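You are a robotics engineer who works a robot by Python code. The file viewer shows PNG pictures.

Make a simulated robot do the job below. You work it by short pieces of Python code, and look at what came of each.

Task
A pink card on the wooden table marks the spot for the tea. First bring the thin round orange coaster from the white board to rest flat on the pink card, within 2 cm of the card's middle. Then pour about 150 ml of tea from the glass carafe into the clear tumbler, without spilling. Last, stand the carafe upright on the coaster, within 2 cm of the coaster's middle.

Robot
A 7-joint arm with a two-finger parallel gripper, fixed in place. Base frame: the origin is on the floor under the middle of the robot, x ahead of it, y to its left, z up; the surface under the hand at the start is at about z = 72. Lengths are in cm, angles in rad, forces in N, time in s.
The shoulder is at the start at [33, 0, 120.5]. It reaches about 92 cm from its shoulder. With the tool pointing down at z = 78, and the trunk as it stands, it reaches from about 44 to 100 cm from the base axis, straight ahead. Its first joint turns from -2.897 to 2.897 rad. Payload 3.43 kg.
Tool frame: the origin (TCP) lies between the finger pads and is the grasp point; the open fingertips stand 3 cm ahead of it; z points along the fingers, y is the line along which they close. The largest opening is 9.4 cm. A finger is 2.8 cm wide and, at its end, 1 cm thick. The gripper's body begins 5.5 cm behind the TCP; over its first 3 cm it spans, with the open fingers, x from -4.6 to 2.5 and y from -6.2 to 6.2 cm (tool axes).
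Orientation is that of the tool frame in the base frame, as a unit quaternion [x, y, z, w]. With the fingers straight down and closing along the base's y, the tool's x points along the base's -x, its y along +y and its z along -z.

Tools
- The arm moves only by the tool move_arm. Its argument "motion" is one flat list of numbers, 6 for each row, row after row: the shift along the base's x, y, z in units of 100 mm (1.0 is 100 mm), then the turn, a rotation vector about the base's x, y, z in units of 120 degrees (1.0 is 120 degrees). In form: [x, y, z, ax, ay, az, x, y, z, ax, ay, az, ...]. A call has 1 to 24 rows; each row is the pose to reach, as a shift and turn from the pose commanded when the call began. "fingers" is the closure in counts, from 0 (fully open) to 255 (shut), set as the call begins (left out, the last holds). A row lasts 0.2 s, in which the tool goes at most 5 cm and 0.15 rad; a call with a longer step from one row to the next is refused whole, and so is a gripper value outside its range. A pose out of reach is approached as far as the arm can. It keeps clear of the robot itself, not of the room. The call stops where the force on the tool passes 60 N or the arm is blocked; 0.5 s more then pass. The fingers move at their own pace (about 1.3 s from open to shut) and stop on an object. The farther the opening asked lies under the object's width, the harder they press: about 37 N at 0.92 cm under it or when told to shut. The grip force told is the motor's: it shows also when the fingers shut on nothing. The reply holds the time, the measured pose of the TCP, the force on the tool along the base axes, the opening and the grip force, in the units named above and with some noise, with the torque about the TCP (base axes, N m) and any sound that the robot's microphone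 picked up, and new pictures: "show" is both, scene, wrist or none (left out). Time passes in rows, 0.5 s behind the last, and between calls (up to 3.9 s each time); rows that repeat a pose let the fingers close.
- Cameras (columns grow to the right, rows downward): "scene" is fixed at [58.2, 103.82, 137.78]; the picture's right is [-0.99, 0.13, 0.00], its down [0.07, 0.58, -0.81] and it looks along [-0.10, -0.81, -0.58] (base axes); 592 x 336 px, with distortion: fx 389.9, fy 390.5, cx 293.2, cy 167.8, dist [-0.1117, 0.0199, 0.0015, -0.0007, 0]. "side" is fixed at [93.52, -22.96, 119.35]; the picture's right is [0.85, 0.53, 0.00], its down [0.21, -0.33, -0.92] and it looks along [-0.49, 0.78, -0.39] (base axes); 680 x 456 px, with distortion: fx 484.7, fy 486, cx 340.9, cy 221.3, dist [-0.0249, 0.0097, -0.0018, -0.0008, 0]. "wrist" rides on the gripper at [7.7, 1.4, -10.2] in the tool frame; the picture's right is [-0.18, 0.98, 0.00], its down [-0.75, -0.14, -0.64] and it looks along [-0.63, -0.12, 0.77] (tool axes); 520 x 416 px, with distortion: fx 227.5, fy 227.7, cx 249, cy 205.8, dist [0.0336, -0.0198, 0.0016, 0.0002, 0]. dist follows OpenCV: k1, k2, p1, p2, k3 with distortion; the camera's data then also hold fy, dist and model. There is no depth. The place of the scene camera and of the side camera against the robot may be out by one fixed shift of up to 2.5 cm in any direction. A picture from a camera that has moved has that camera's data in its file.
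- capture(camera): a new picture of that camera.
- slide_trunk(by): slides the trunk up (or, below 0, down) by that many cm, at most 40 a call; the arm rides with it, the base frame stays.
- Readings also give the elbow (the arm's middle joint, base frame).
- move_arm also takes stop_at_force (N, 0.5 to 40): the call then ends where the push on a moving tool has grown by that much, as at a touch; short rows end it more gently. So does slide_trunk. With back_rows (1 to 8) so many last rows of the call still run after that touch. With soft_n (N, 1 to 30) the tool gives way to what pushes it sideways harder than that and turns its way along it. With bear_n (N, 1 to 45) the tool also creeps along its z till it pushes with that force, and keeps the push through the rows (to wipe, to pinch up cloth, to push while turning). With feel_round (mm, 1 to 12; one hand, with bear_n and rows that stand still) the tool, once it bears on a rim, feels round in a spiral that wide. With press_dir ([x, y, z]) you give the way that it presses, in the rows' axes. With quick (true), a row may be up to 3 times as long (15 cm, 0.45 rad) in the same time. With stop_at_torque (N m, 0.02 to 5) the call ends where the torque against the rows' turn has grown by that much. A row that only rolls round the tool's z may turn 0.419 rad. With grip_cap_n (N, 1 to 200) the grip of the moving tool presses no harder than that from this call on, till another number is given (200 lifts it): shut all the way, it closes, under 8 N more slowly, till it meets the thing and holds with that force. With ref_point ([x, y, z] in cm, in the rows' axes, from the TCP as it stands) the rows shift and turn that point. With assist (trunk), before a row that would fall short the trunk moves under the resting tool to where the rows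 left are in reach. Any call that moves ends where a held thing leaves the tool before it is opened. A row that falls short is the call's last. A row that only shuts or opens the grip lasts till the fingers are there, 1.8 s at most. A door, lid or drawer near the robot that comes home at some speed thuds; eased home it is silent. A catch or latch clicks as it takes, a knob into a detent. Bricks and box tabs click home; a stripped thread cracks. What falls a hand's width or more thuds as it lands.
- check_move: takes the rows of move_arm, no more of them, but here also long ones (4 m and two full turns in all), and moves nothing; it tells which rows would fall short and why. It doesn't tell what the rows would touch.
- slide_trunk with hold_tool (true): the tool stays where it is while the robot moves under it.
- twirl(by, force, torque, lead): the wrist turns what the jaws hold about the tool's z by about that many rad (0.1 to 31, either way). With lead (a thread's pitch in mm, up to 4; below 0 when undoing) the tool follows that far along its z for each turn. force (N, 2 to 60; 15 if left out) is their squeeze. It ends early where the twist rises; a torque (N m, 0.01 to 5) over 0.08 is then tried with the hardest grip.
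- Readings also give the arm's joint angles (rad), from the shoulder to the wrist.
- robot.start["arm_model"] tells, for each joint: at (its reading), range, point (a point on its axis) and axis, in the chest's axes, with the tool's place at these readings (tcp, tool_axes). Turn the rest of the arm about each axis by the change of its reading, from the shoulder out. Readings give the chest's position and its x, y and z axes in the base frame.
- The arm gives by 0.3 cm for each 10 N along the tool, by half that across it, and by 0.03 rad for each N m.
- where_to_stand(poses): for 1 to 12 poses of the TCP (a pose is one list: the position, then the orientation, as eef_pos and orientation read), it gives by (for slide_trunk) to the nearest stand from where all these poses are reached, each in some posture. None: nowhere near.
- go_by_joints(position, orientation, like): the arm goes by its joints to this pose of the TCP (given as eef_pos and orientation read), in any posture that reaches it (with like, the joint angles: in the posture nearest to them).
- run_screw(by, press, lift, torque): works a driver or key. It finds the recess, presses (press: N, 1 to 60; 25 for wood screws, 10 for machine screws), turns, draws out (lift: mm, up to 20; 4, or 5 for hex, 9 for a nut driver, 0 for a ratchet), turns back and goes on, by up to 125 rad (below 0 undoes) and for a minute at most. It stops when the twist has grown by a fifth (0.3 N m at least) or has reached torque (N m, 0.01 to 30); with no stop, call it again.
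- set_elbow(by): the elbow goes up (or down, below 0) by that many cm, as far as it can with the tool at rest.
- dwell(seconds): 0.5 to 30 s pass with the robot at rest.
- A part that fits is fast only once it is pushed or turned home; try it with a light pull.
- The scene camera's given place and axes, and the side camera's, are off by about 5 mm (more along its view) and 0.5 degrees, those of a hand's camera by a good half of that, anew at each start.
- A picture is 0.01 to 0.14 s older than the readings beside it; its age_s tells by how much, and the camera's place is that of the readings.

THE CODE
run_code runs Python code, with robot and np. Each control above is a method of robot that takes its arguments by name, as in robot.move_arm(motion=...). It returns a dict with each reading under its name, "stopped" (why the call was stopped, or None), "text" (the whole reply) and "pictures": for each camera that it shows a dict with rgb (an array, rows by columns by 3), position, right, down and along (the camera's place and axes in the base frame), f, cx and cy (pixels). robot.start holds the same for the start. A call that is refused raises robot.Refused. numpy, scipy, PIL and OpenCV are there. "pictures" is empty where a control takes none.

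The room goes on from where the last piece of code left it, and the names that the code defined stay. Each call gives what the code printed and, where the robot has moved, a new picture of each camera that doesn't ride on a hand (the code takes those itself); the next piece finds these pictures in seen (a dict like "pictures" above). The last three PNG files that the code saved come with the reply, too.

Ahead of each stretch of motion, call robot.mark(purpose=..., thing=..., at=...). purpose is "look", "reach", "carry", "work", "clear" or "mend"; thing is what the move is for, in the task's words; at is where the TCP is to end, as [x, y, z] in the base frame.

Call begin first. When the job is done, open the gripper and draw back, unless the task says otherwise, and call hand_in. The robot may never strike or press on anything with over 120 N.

Request:
begin()

```text
The code runs in /workdir/runs/start0.
time_s: 0.0
eef_pos: [26.36, 47.7, 104.81]
orientation: [0.0, 1.0, 0.001, 0.0]
contact_force: [-0.4, 0.2, 0.8]
wrist_torque: [0.03, -0.02, -0.05]
opening: 9.38
finger_force: 0.0
joint angles: [-2.48, 1.306, 1.138, 1.649, -1.314, -2.011, 0.948]
elbow: [6.62, 24.45, 112.01]
trunk travel left (down, up): [-40.0, 21.0]
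chest position: [33.07, 0.03, 120.42]
chest axes: [[1.0, 0.0, 0.0], [0.0, 1.0, -0.0002], [0.0, 0.0002, 1.0]]
at 0 s; pictures: scene, side
```

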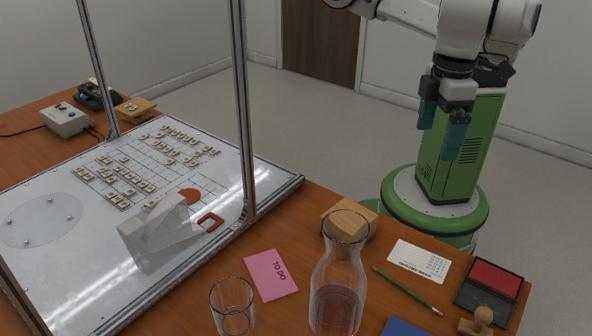

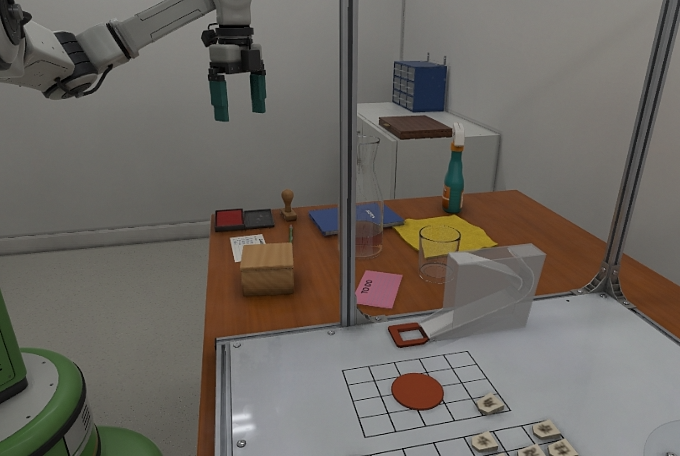

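```python
import cv2, json
from PIL import Image
print({k:(v if k not in('pictures','text') else None) for k,v in robot.start.items()})
pics={}
for c in ['scene','side','wrist']:
    r=robot.capture(camera=c)
    p=r['pictures'][c]; pics[c]=p
    print(c,{k:v for k,v in p.items() if k!='rgb'})
    Image.fromarray(p['rgb']).resize((p['rgb'].shape[1]*3,p['rgb'].shape[0]*3),Image.LANCZOS).save(f'{c}0.png')
```

```text
{'stopped': None, 'text': None, 'time_s': 0.0, 'eef_pos': [26.36, 47.7, 104.81], 'orientation': [0.0, 1.0, 0.001, 0.0], 'contact_force': [-0.4, 0.2, 0.8], 'wrist_torque': [0.03, -0.02, -0.05], 'opening': 9.38, 'finger_force': 0.0, 'joint angles': [-2.48, 1.306, 1.138, 1.649, -1.314, -2.011, 0.948], 'elbow': [6.62, 24.45, 112.01], 'trunk travel left (down, up)': [-40.0, 21.0], 'chest position': [33.07, 0.03, 120.42], 'chest axes': [[1.0, 0.0, 0.0], [0.0, 1.0, -0.0002], [0.0, 0.0002, 1.0]], 'pictures': None, 'arm_model': {'at': [-2.48064, 1.30463, 1.13726, 1.64969, -1.31406, -2.0101, 0.94684], 'range': [[-2.86234, 2.86234], [-1.15192, 2.16421], [-2.56563, 2.56563], [0.03491, 2.56563], [-2.86234, 2.86234], [-2.00713, 2.00713], [-3.00197, 3.00197]], 'point': [[0.0, -0.02, 10.02], [0.0, -0.02, 0.02], [-8.48, 6.57, -2.9], [-26.49, 24.9, -8.21], [-23.64, 35.08, -4.6], [-6.57, 47.75, 4.9], [-6.57, 47.75, -2.1]], 'axis': [[0.0, 0.0002, -1.0], [0.6139, 0.7894, 0.0001], [-0.7616, 0.5923, -0.2629], [0.4463, 0.1852, -0.8755], [0.5285, 0.735, 0.4249], [0.8118, -0.5839, 0.0002], [-0.0001, -0.0005, -1.0]], 'slides': [False, False, False, False, False, False, False], 'tcp': [-6.57, 47.74, -15.6], 'tool_axes': [[-1.0, -0.0004, 0.0001], [-0.0004, 1.0, -0.0005], [-0.0001, -0.0005, -1.0]]}}
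scene {'position': array([ 58.2 , 103.82, 137.78]), 'right': array([-0.9919,  0.1266,  0.    ]), 'down': array([ 0.0735,  0.5756, -0.8144]), 'along': array([-0.1031, -0.8079, -0.5803]), 'f': 389.9, 'cx': 293.2, 'cy': 167.8, 'fy': 390.5, 'dist': array([-0.1117,  0.0199,  0.0015, -0.0007,  0.    ]), 'model': 'radial', 'age_s': 0.066}
side {'position': array([ 93.52, -22.96, 119.35]), 'right': array([0.8457, 0.5336, 0.    ]), 'down': array([ 0.2069, -0.3278, -0.9218]), 'along': array([-0.4919,  0.7796, -0.3877]), 'f': 484.7, 'cx': 340.9, 'cy': 221.3, 'fy': 486.0, 'dist': array([-0.0249,  0.0097, -0.0018, -0.0008,  0.    ]), 'model': 'radial', 'age_s': 0.099}
wrist {'position': array([ 18.75,  49.37, 114.95]), 'right': array([0.1837, 0.983 , 0.0016]), 'down': array([ 0.7535, -0.1418,  0.6419]), 'along': array([ 0.6312, -0.1167, -0.7668]), 'f': 227.5, 'cx': 249.0, 'cy': 205.8, 'fy': 227.7, 'dist': array([ 0.0336, -0.0198,  0.0016,  0.0002,  0.    ]), 'model': 'radial', 'age_s': 0.026}
at 0 s; pictures: scene0.png, wrist0.png
```

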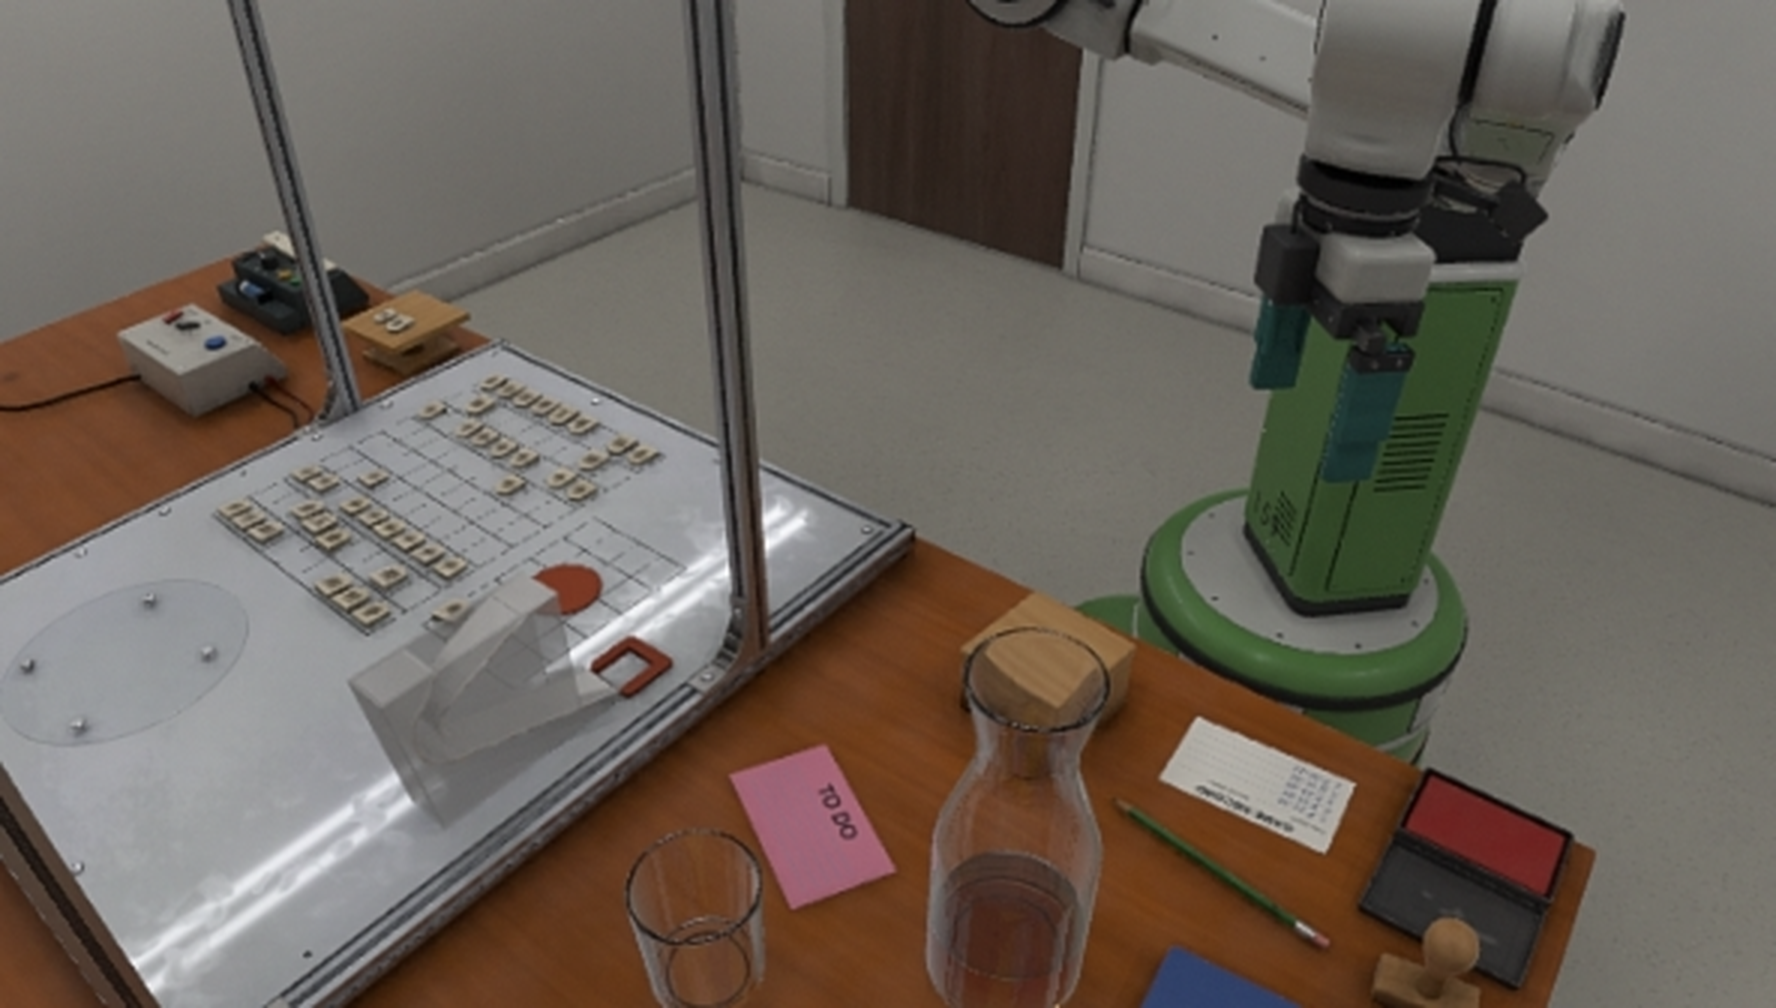

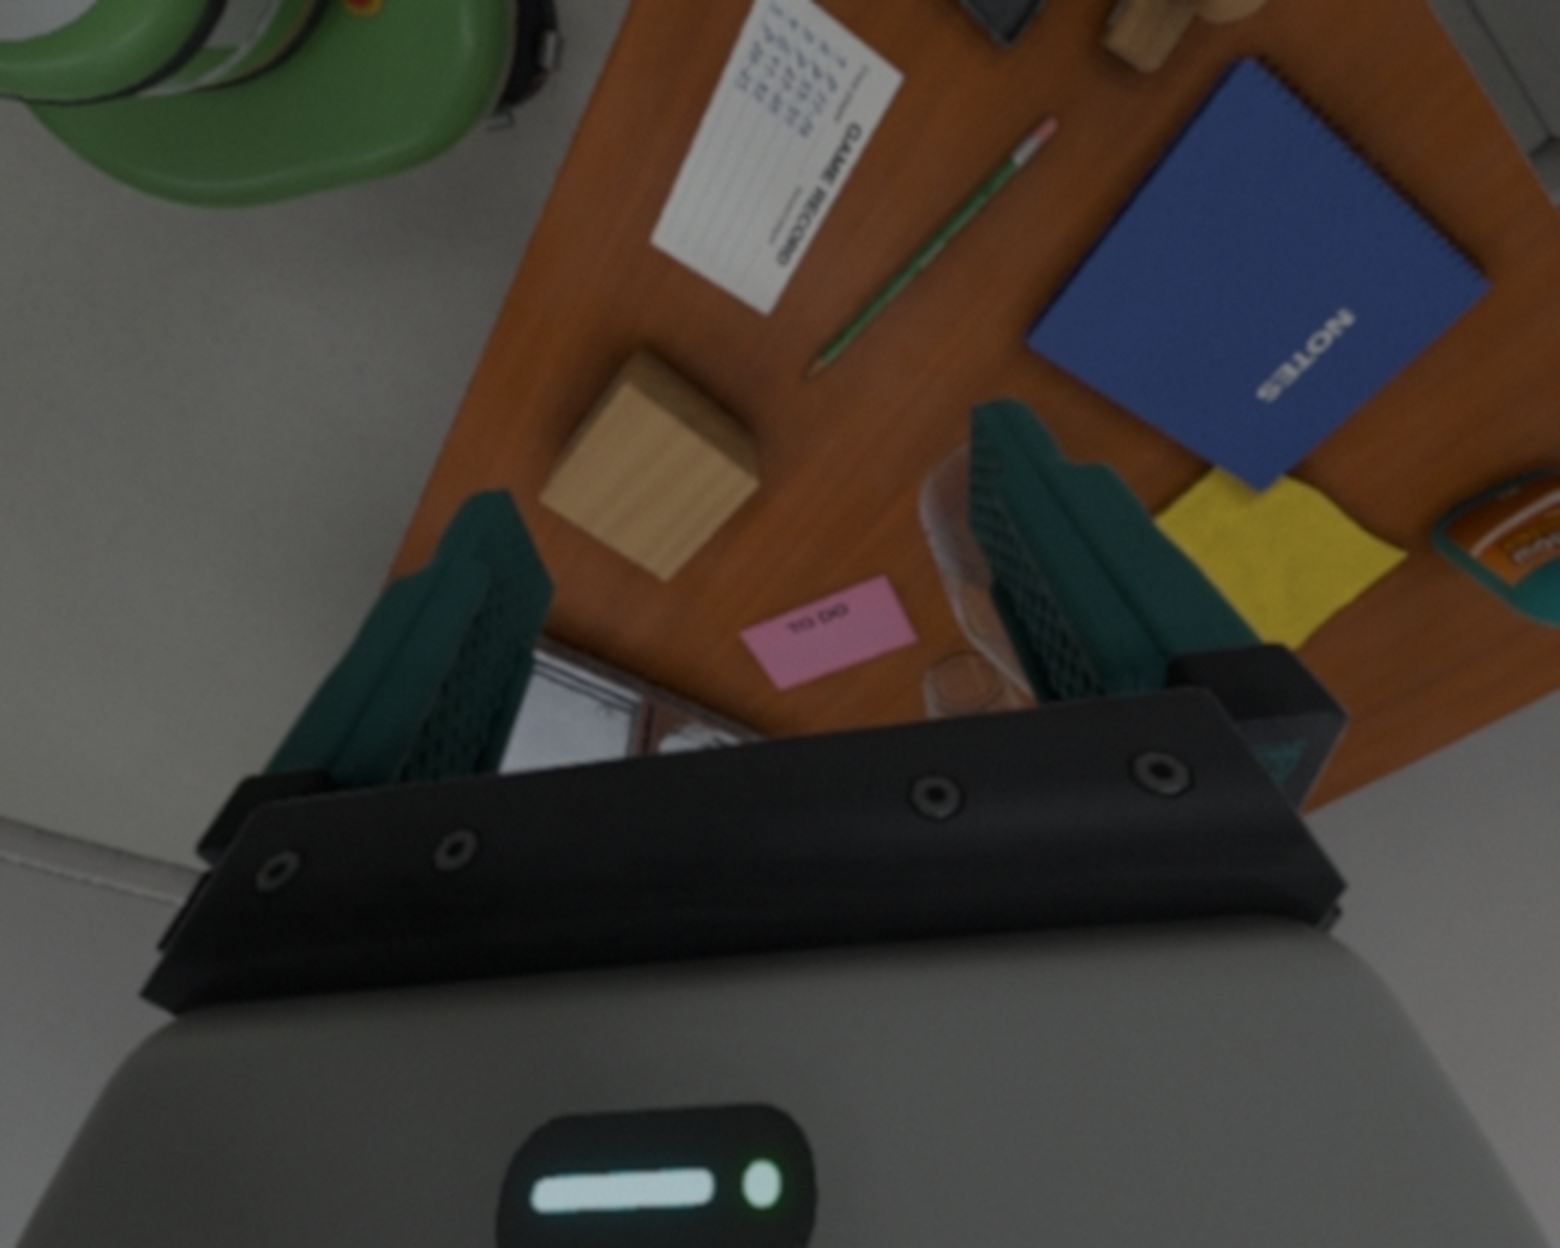

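View /workdir/runs/start0/side0.png

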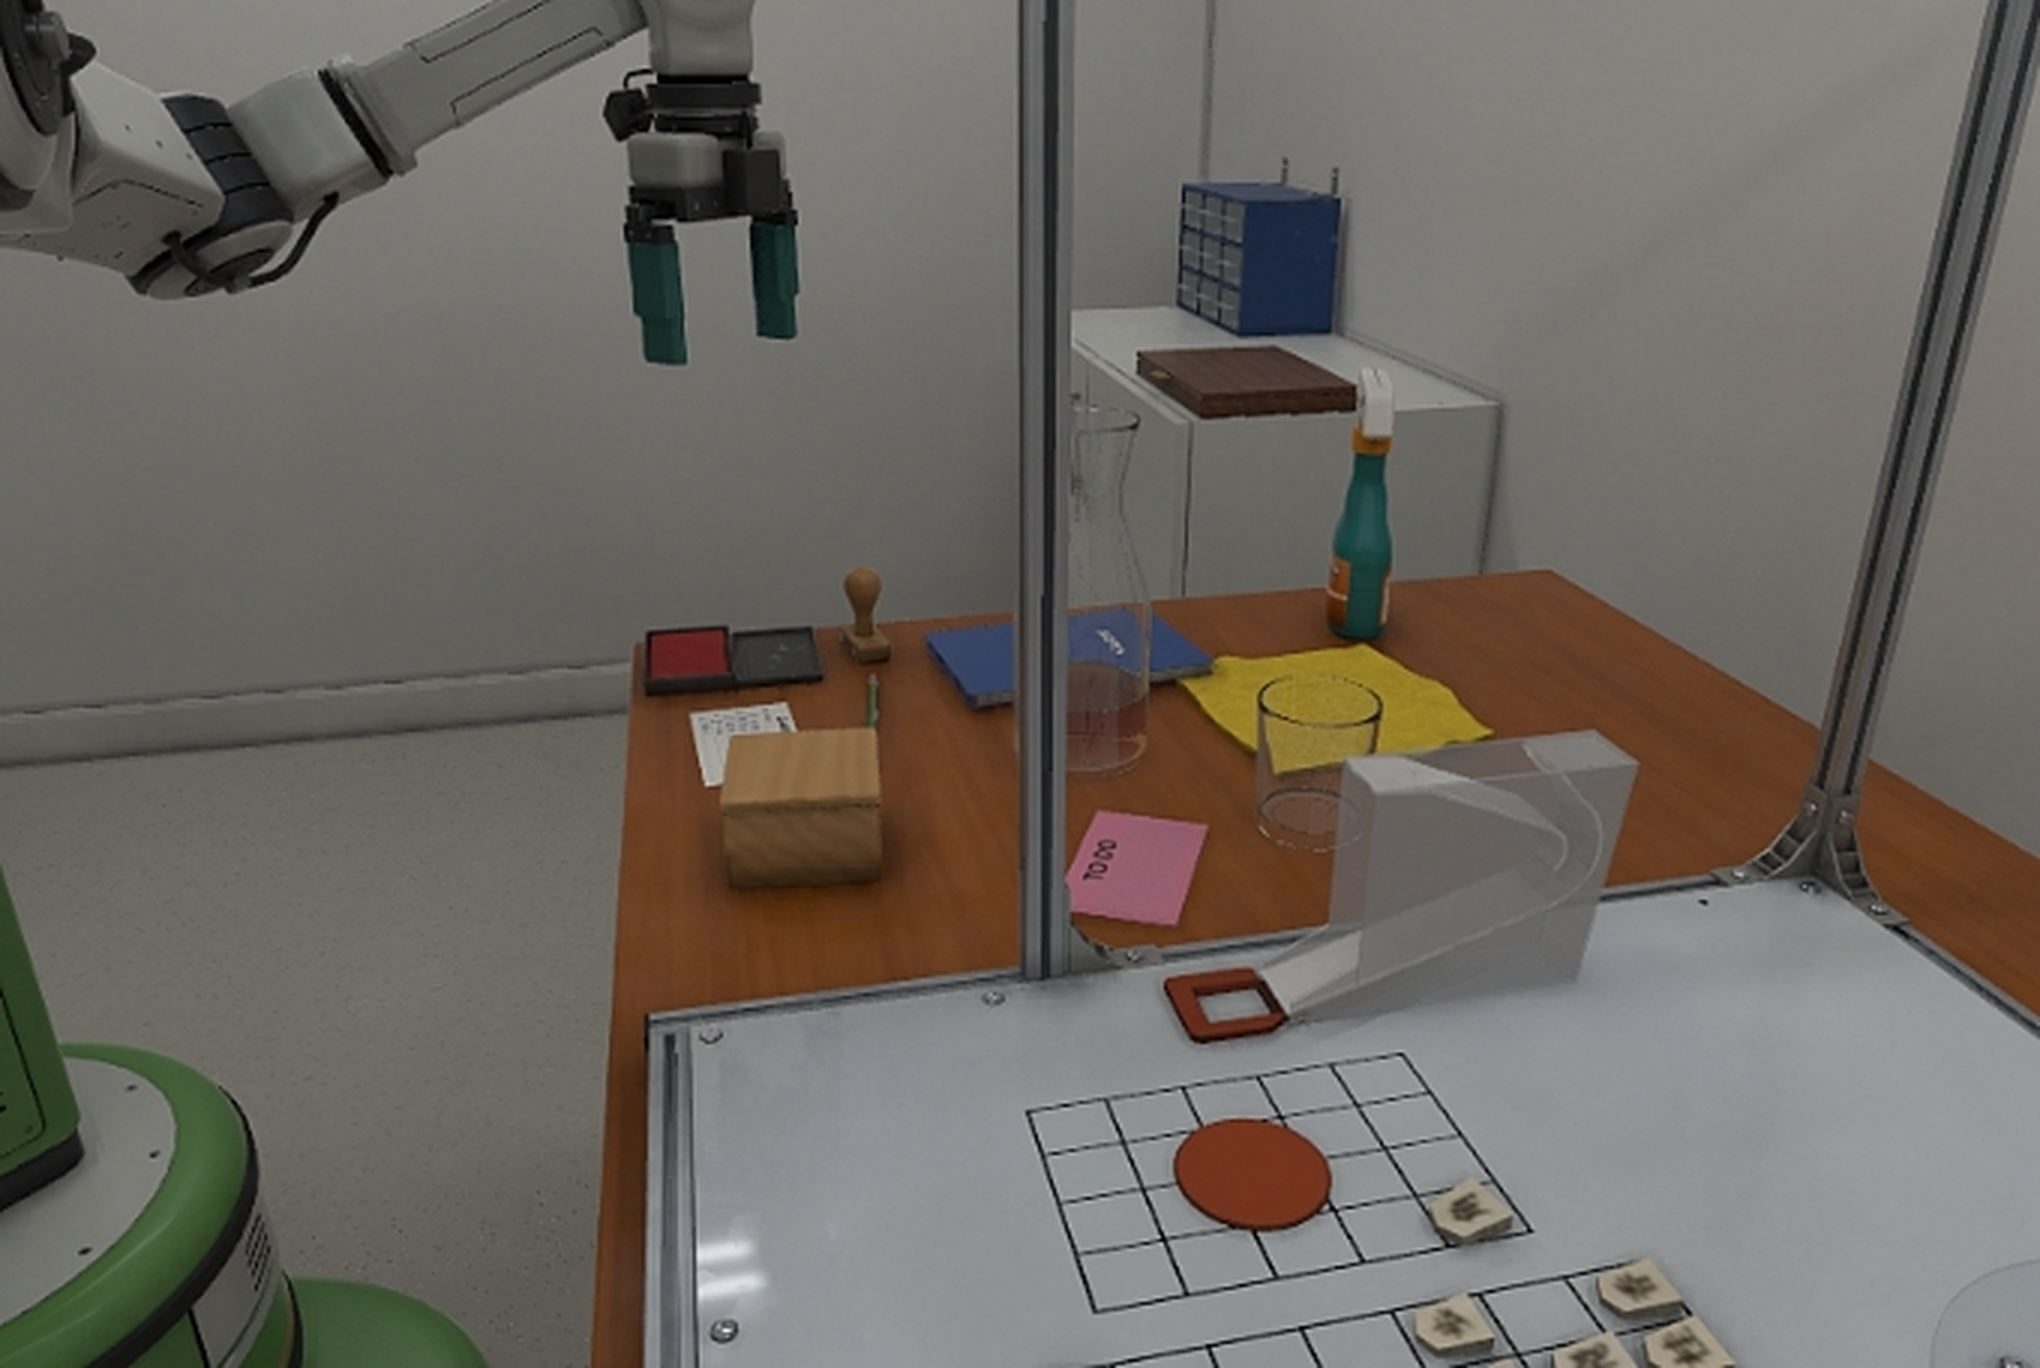

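```python
from scipy.spatial.transform import Rotation as Rot
from scipy.optimize import least_squares
def K(p): return np.array([[p['f'],0,p['cx']],[0,p.get('fy',p['f']),p['cy']],[0,0,1.]])
def Rm(p):
    R=np.array([p['right'],p['down'],p['along']],float)
    u,s,vt=np.linalg.svd(R); return u@vt
def ray(p,uv):
    n=cv2.undistortPointsIter(np.array(uv,float).reshape(-1,1,2),K(p),np.array(p['dist'],float),None,None,(cv2.TERM_CRITERIA_COUNT|cv2.TERM_CRITERIA_EPS,50,1e-9)).reshape(-1,2)
    d=np.c_[n,np.ones(len(n))]@Rm(p)
    d/=np.linalg.norm(d,axis=1)[:,None]
    return d if np.ndim(uv)>1 else d[0]
def proj(p,X):
    X=np.array(X,float); Xc=(X.reshape(-1,3)-p['position'])@Rm(p).T
    uv,_=cv2.projectPoints(Xc,np.zeros(3),np.zeros(3),K(p),np.array(p['dist'],float))
    uv=uv.reshape(-1,2); return uv if X.ndim>1 else uv[0]
def onz(p,uv,z):
    d=ray(p,uv); o=np.array(p['position'])
    t=(z-o[2])/d[...,2]
    return o+d*np.array(t)[...,None]
def tri(obs):
    A=np.zeros((3,3));b=np.zeros(3)
    for p,uv in obs:
        d=ray(p,uv);M=np.eye(3)-np.outer(d,d);A+=M;b+=M@p['position']
    X=np.linalg.solve(A,b)
    return X,[np.round(proj(p,X)-uv,1) for p,uv in obs]
def crop(p,box,s,name,grid=10,gain=1.0,pts=None):
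    img=p['rgb'] if isinstance(p,dict) else p
    x0,y0,x1,y1=box
    c=np.clip(img[y0:y1,x0:x1].astype(float)*gain,0,255).astype(np.uint8)
    c=cv2.resize(c,None,fx=s,fy=s,interpolation=cv2.INTER_CUBIC)
    if grid:
        for x in range((x0//grid+1)*grid,x1,grid):
            X=int((x-x0+.5)*s); cv2.line(c,(X,0),(X,8),(255,255,0),1); cv2.putText(c,str(x),(X-12,20),0,.4,(255,255,0),1)
        for y in range((y0//grid+1)*grid,y1,grid):
            Y=int((y-y0+.5)*s); cv2.line(c,(0,Y),(8,Y),(255,255,0),1); cv2.putText(c,str(y),(10,Y+4),0,.4,(255,255,0),1)
    if pts is not None:
        for u,v in np.array(pts).reshape(-1,2):
            cv2.circle(c,(int(round((u-x0+.5)*s-.5)),int(round((v-y0+.5)*s-.5))),1,(0,255,0),-1)
    Image.fromarray(c).save(name)
# average of many frames to cut noise
def avg(c,n=8):
    ps=[robot.capture(camera=c)['pictures'][c] for _ in range(n)]
    p=dict(ps[-1]); p['rgb']=np.mean([q['rgb'] for q in ps],0).round().astype(np.uint8); return p
S0=avg('scene');D0=avg('side');W0=avg('wrist')
print(robot.capture(camera='side')['text'])
f3=lambda u,v:((u+.5)/3-.5,(v+.5)/3-.5)
# card corners
card={'a':((731,774),(1177,924),(781,690)),'b':((826,745),None,(741,632)),'c':((896,872),(1099,811),(886,575)),'d':((794,908),(1208,825),(918,639))}
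for k,(a,b,c) in card.items():
    o=[(p,f3(*u)) for p,u in zip((S0,D0,W0),(a,b,c)) if u]
    print(k,tri(o),[onz(p,u,72).round(1) for p,u in o])
crop(S0,(190,190,400,336),7,'a.png',gain=1.4)
crop(D0,(320,120,480,320),7,'b.png',gain=1.4)
```

```text
taken
a (array([62.0841554 , 44.2821501 , 71.97274889]), [array([-1.5, -1.3]), array([ 1. , -1.3]), array([-0.2, -2.2])]) [array([61.8, 44.7, 72. ]), array([62.1, 43.8, 72. ]), array([62.9, 44.2, 72. ])]
b (array([54.79767867, 42.36615672, 72.2142726 ]), [array([-1.2, -1.7]), array([ 1. , -1.6])]) [array([54.6, 42.7, 72. ]), array([55.5, 42. , 72. ])]
c (array([51.17404551, 54.27500791, 71.76969101]), [array([-1.8, -1.5]), array([ 1.2, -1. ]), array([ 0. , -2.6])]) [array([50.9, 54.9, 72. ]), array([51.4, 53.4, 72. ]), array([51.8, 54.2, 72. ])]
d (array([58.29344509, 56.44785763, 71.84258509]), [array([-1.8, -1.2]), array([ 0.9, -1.3]), array([-0.2, -2.4])]) [array([58. , 56.9, 72. ]), array([58.5, 55.6, 72. ]), array([59. , 56.5, 72. ])]
at 0 s; pictures: a.png, b.png
```

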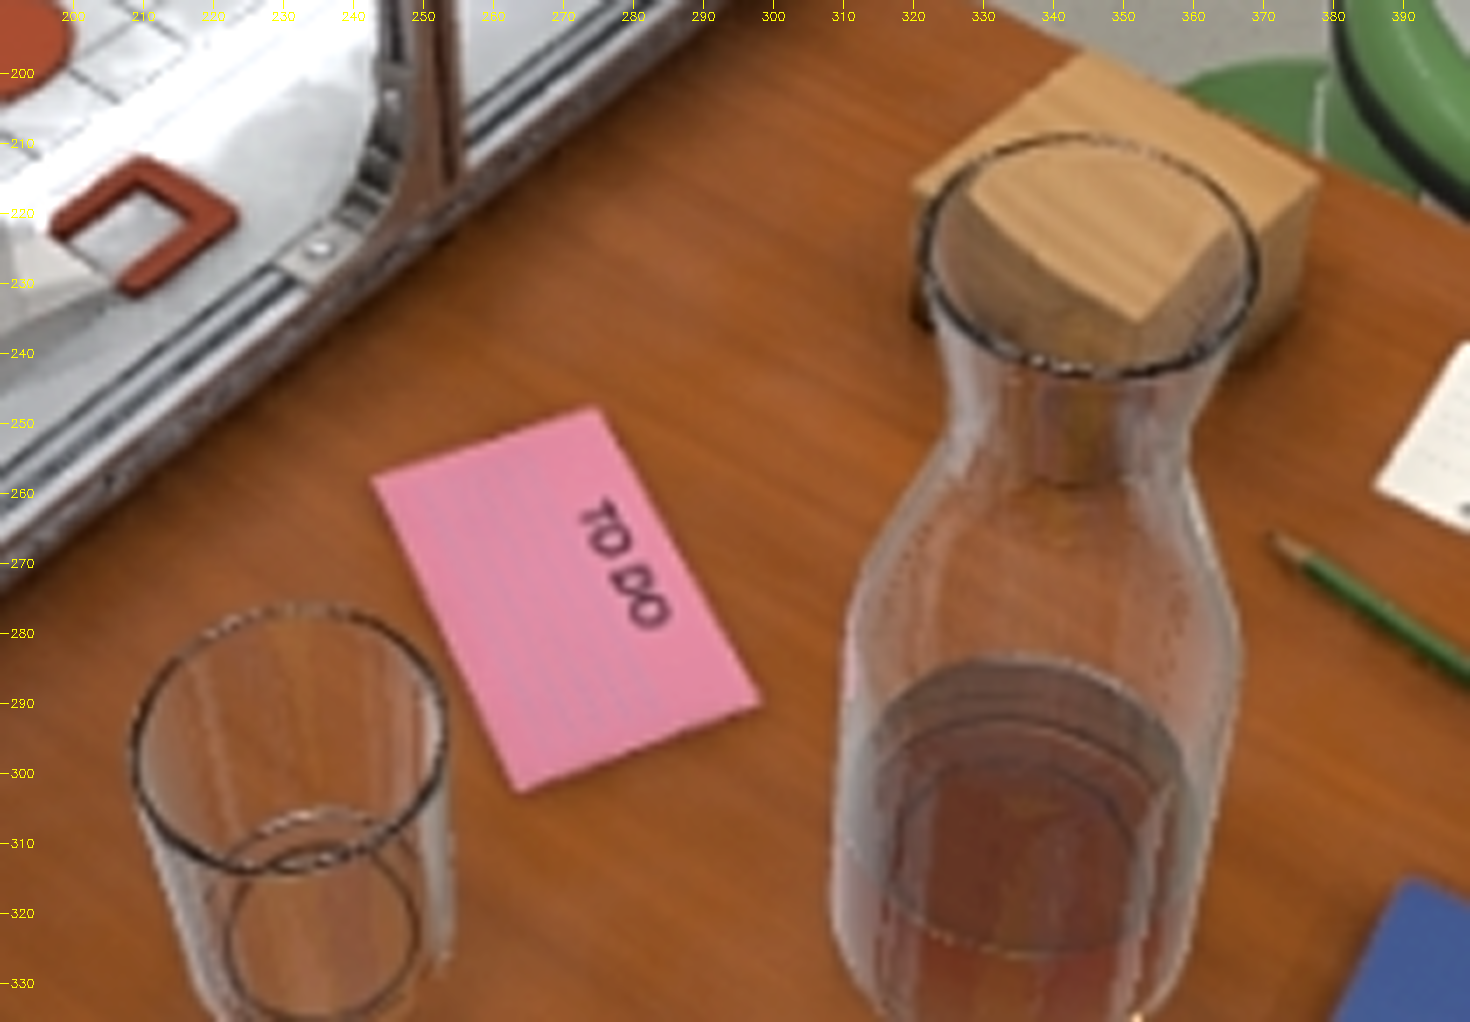

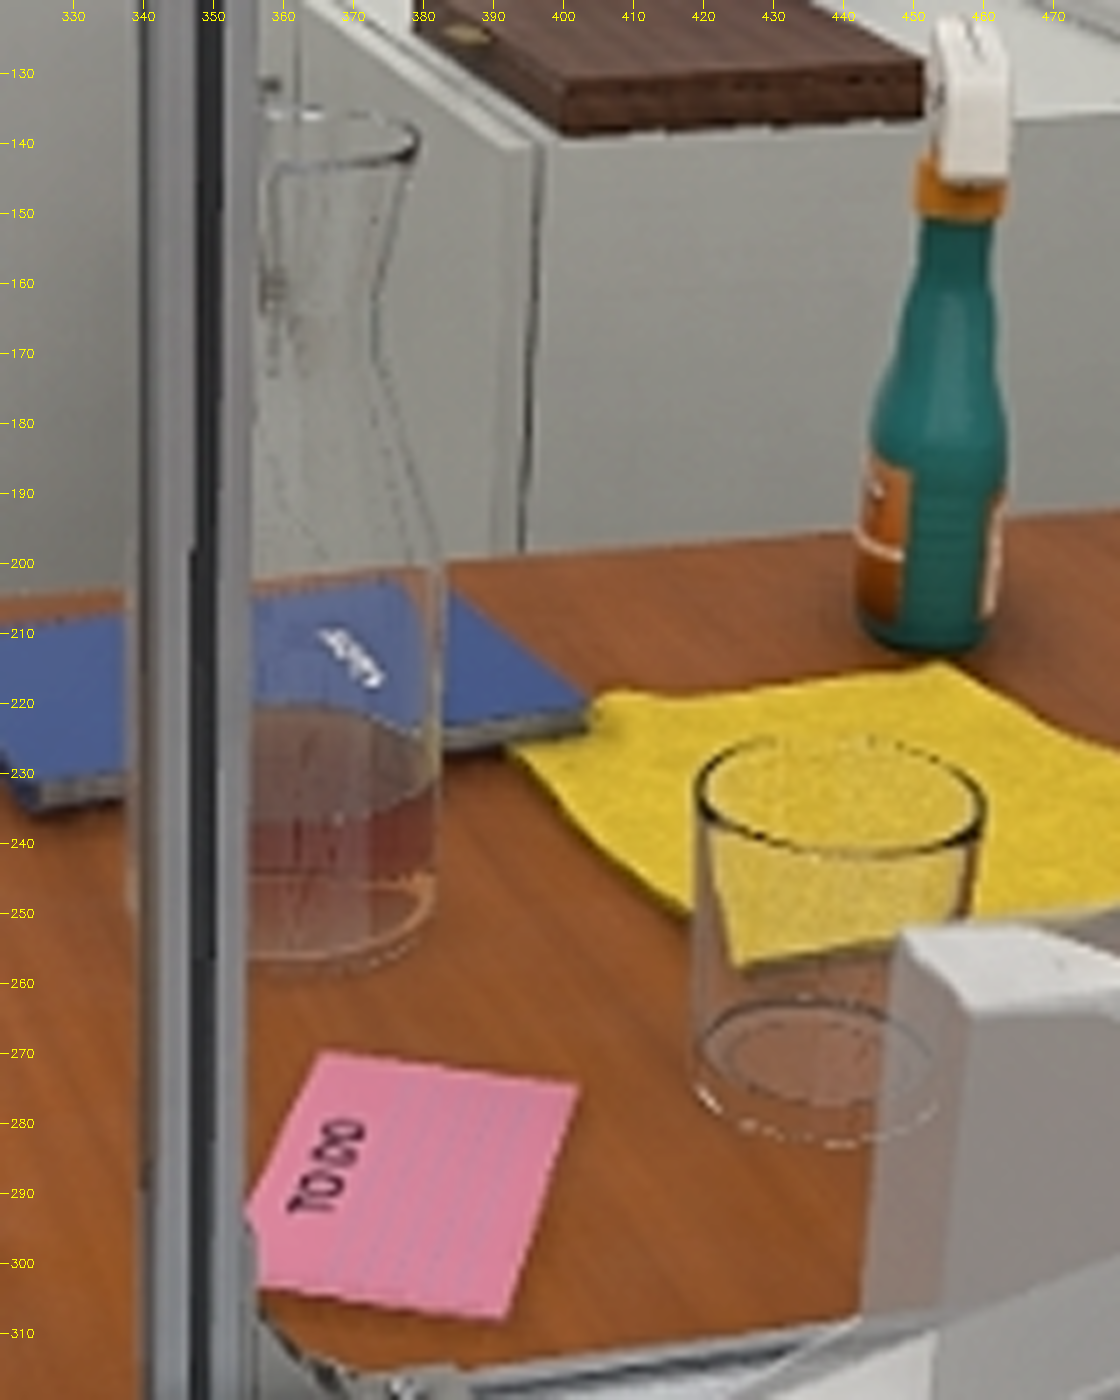

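```python
crop(D0,(200,190,350,310),9,'a.png',gain=1.4)
crop(D0,(200,300,560,456),5,'b.png',gain=1.2,grid=20)
crop(S0,(110,130,320,280),7,'c.png',gain=1.2)
```

```text
at 0 s; pictures: a.png, b.png, c.png
```

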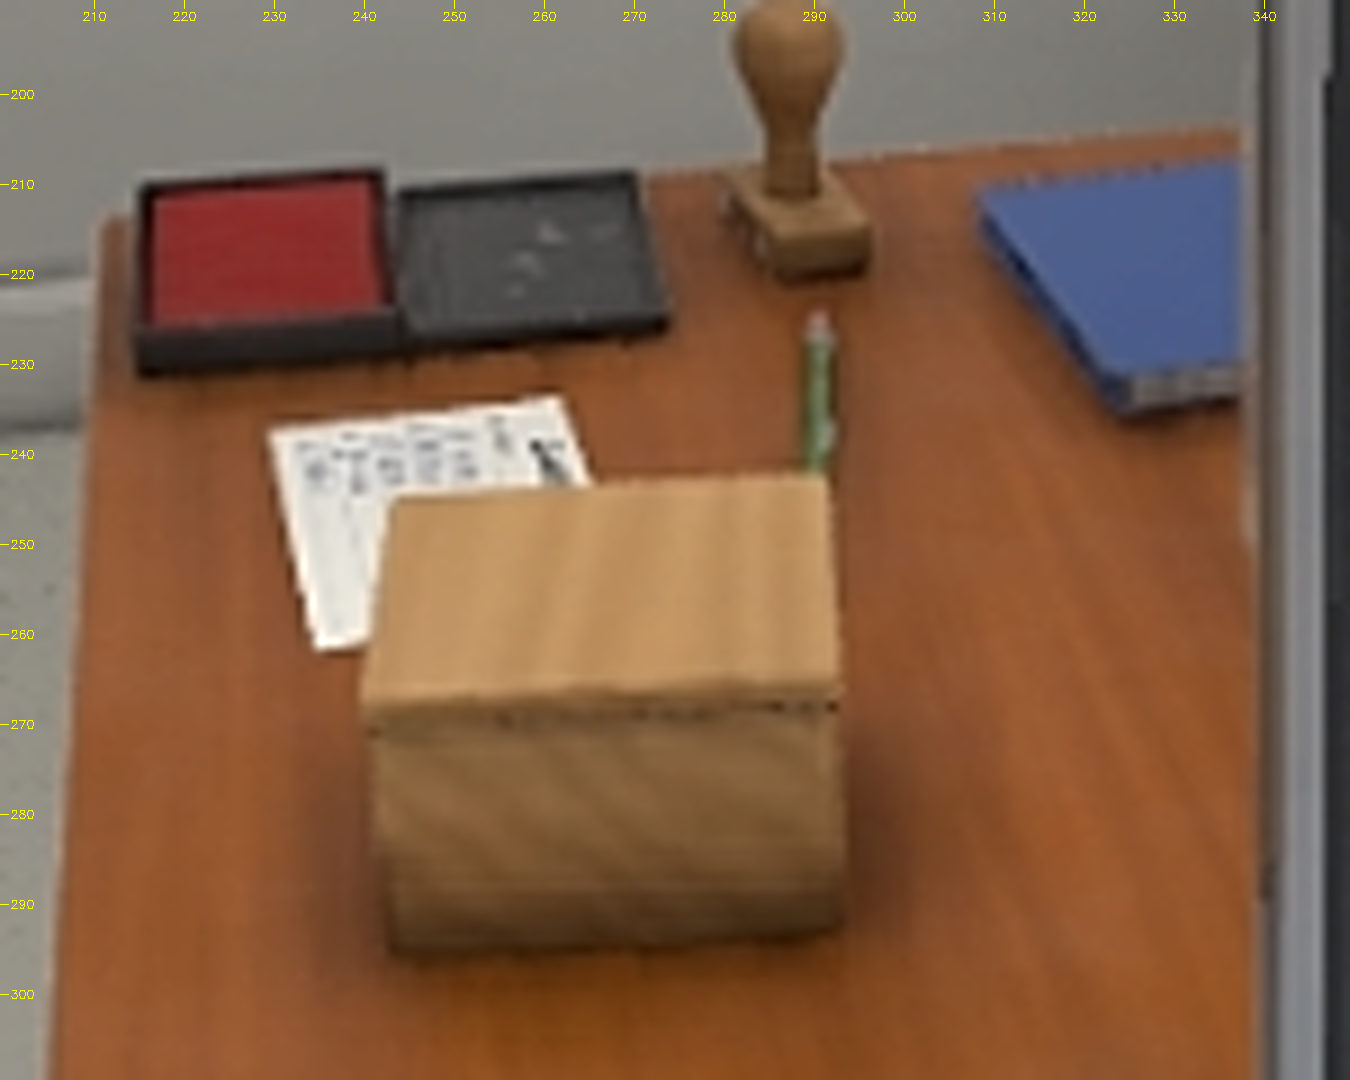

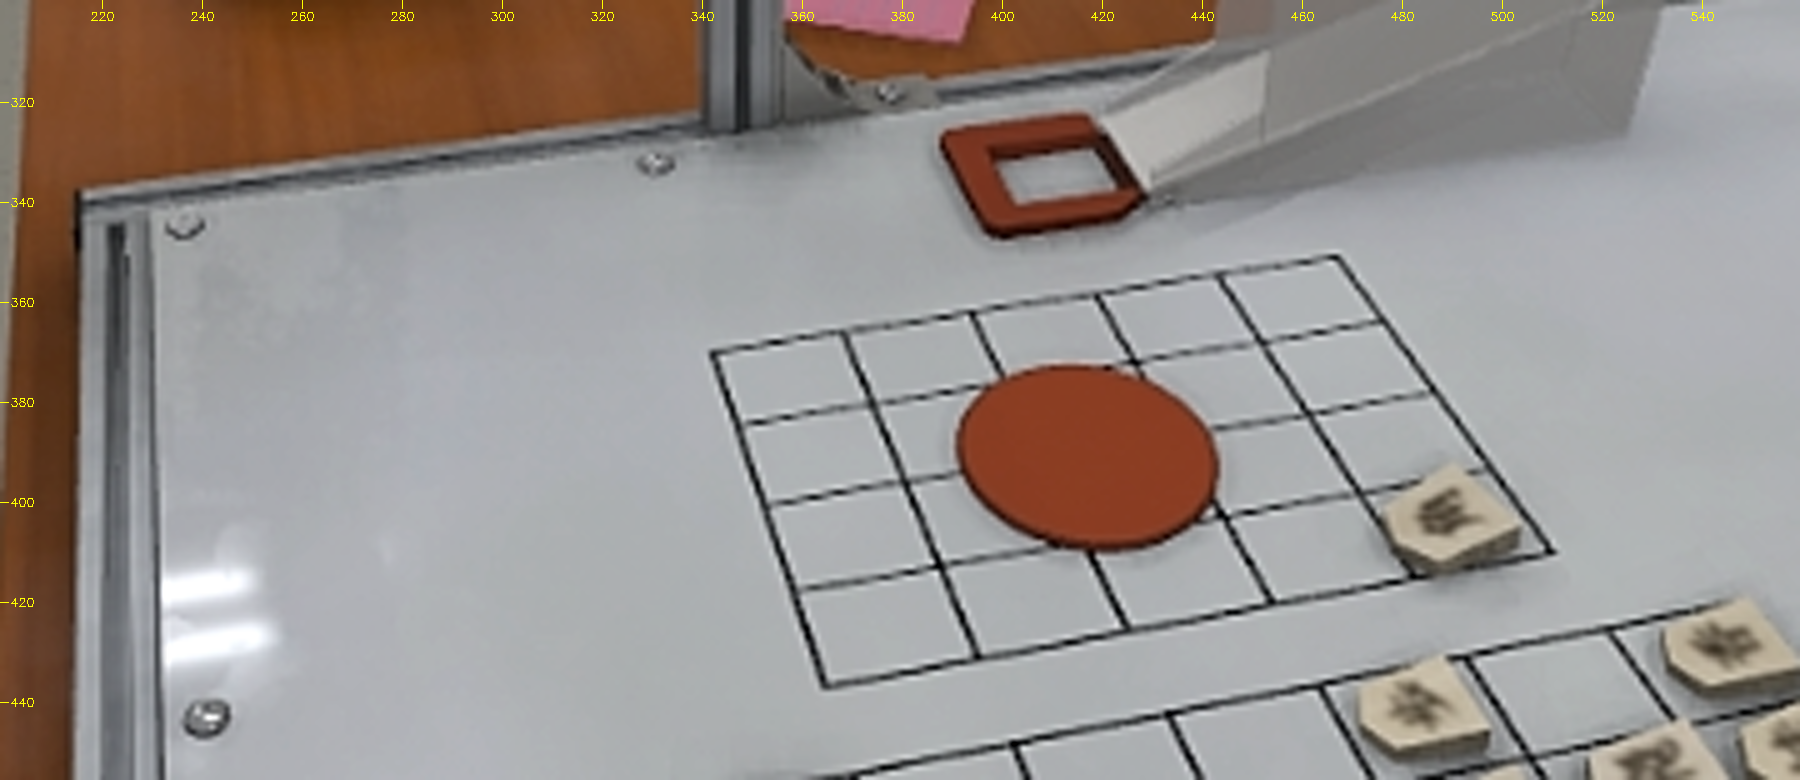

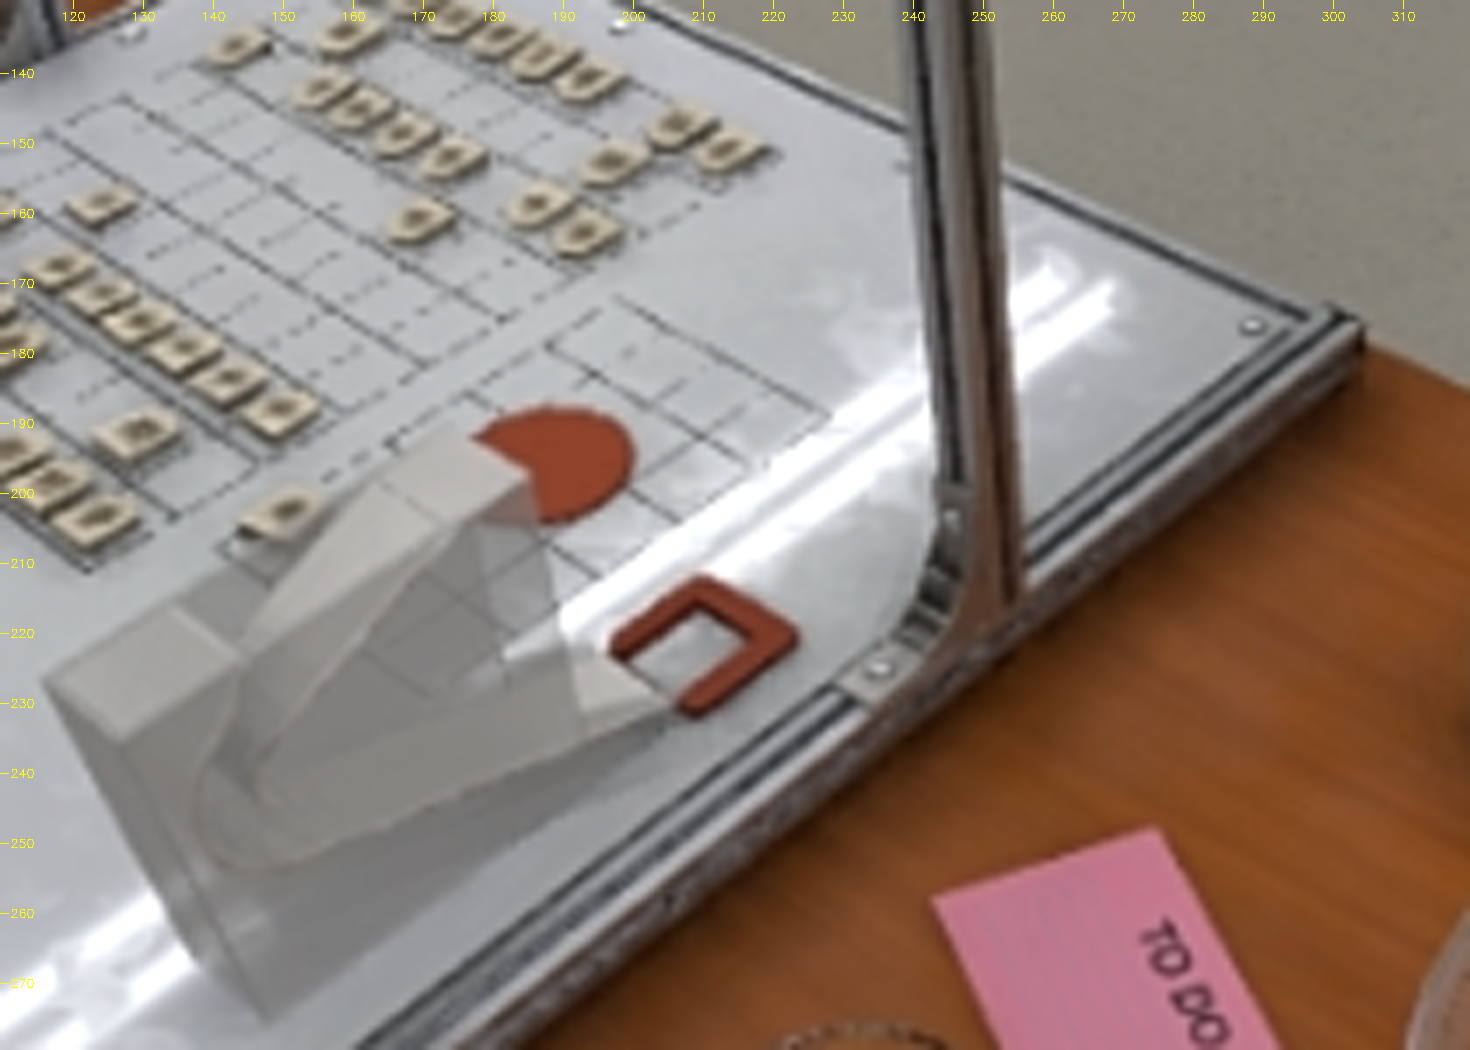

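```python
crop(S0,(360,220,550,336),8,'a.png',gain=1.4)
crop(W0,(160,0,400,260),5,'b.png',gain=1.8)
crop(S0,(400,60,500,170),8,'c1.png',gain=1.8)
crop(D0,(190,20,290,130),8,'c2.png',gain=1.8)
Image.fromarray(np.hstack([np.array(Image.open('c1.png')),np.array(Image.open('c2.png'))])).save('c.png')
Image.open('a.png').save('a.png');Image.open('b.png').save('b.png')
```

```text
at 0 s; pictures: c.png, a.png, b.png
```

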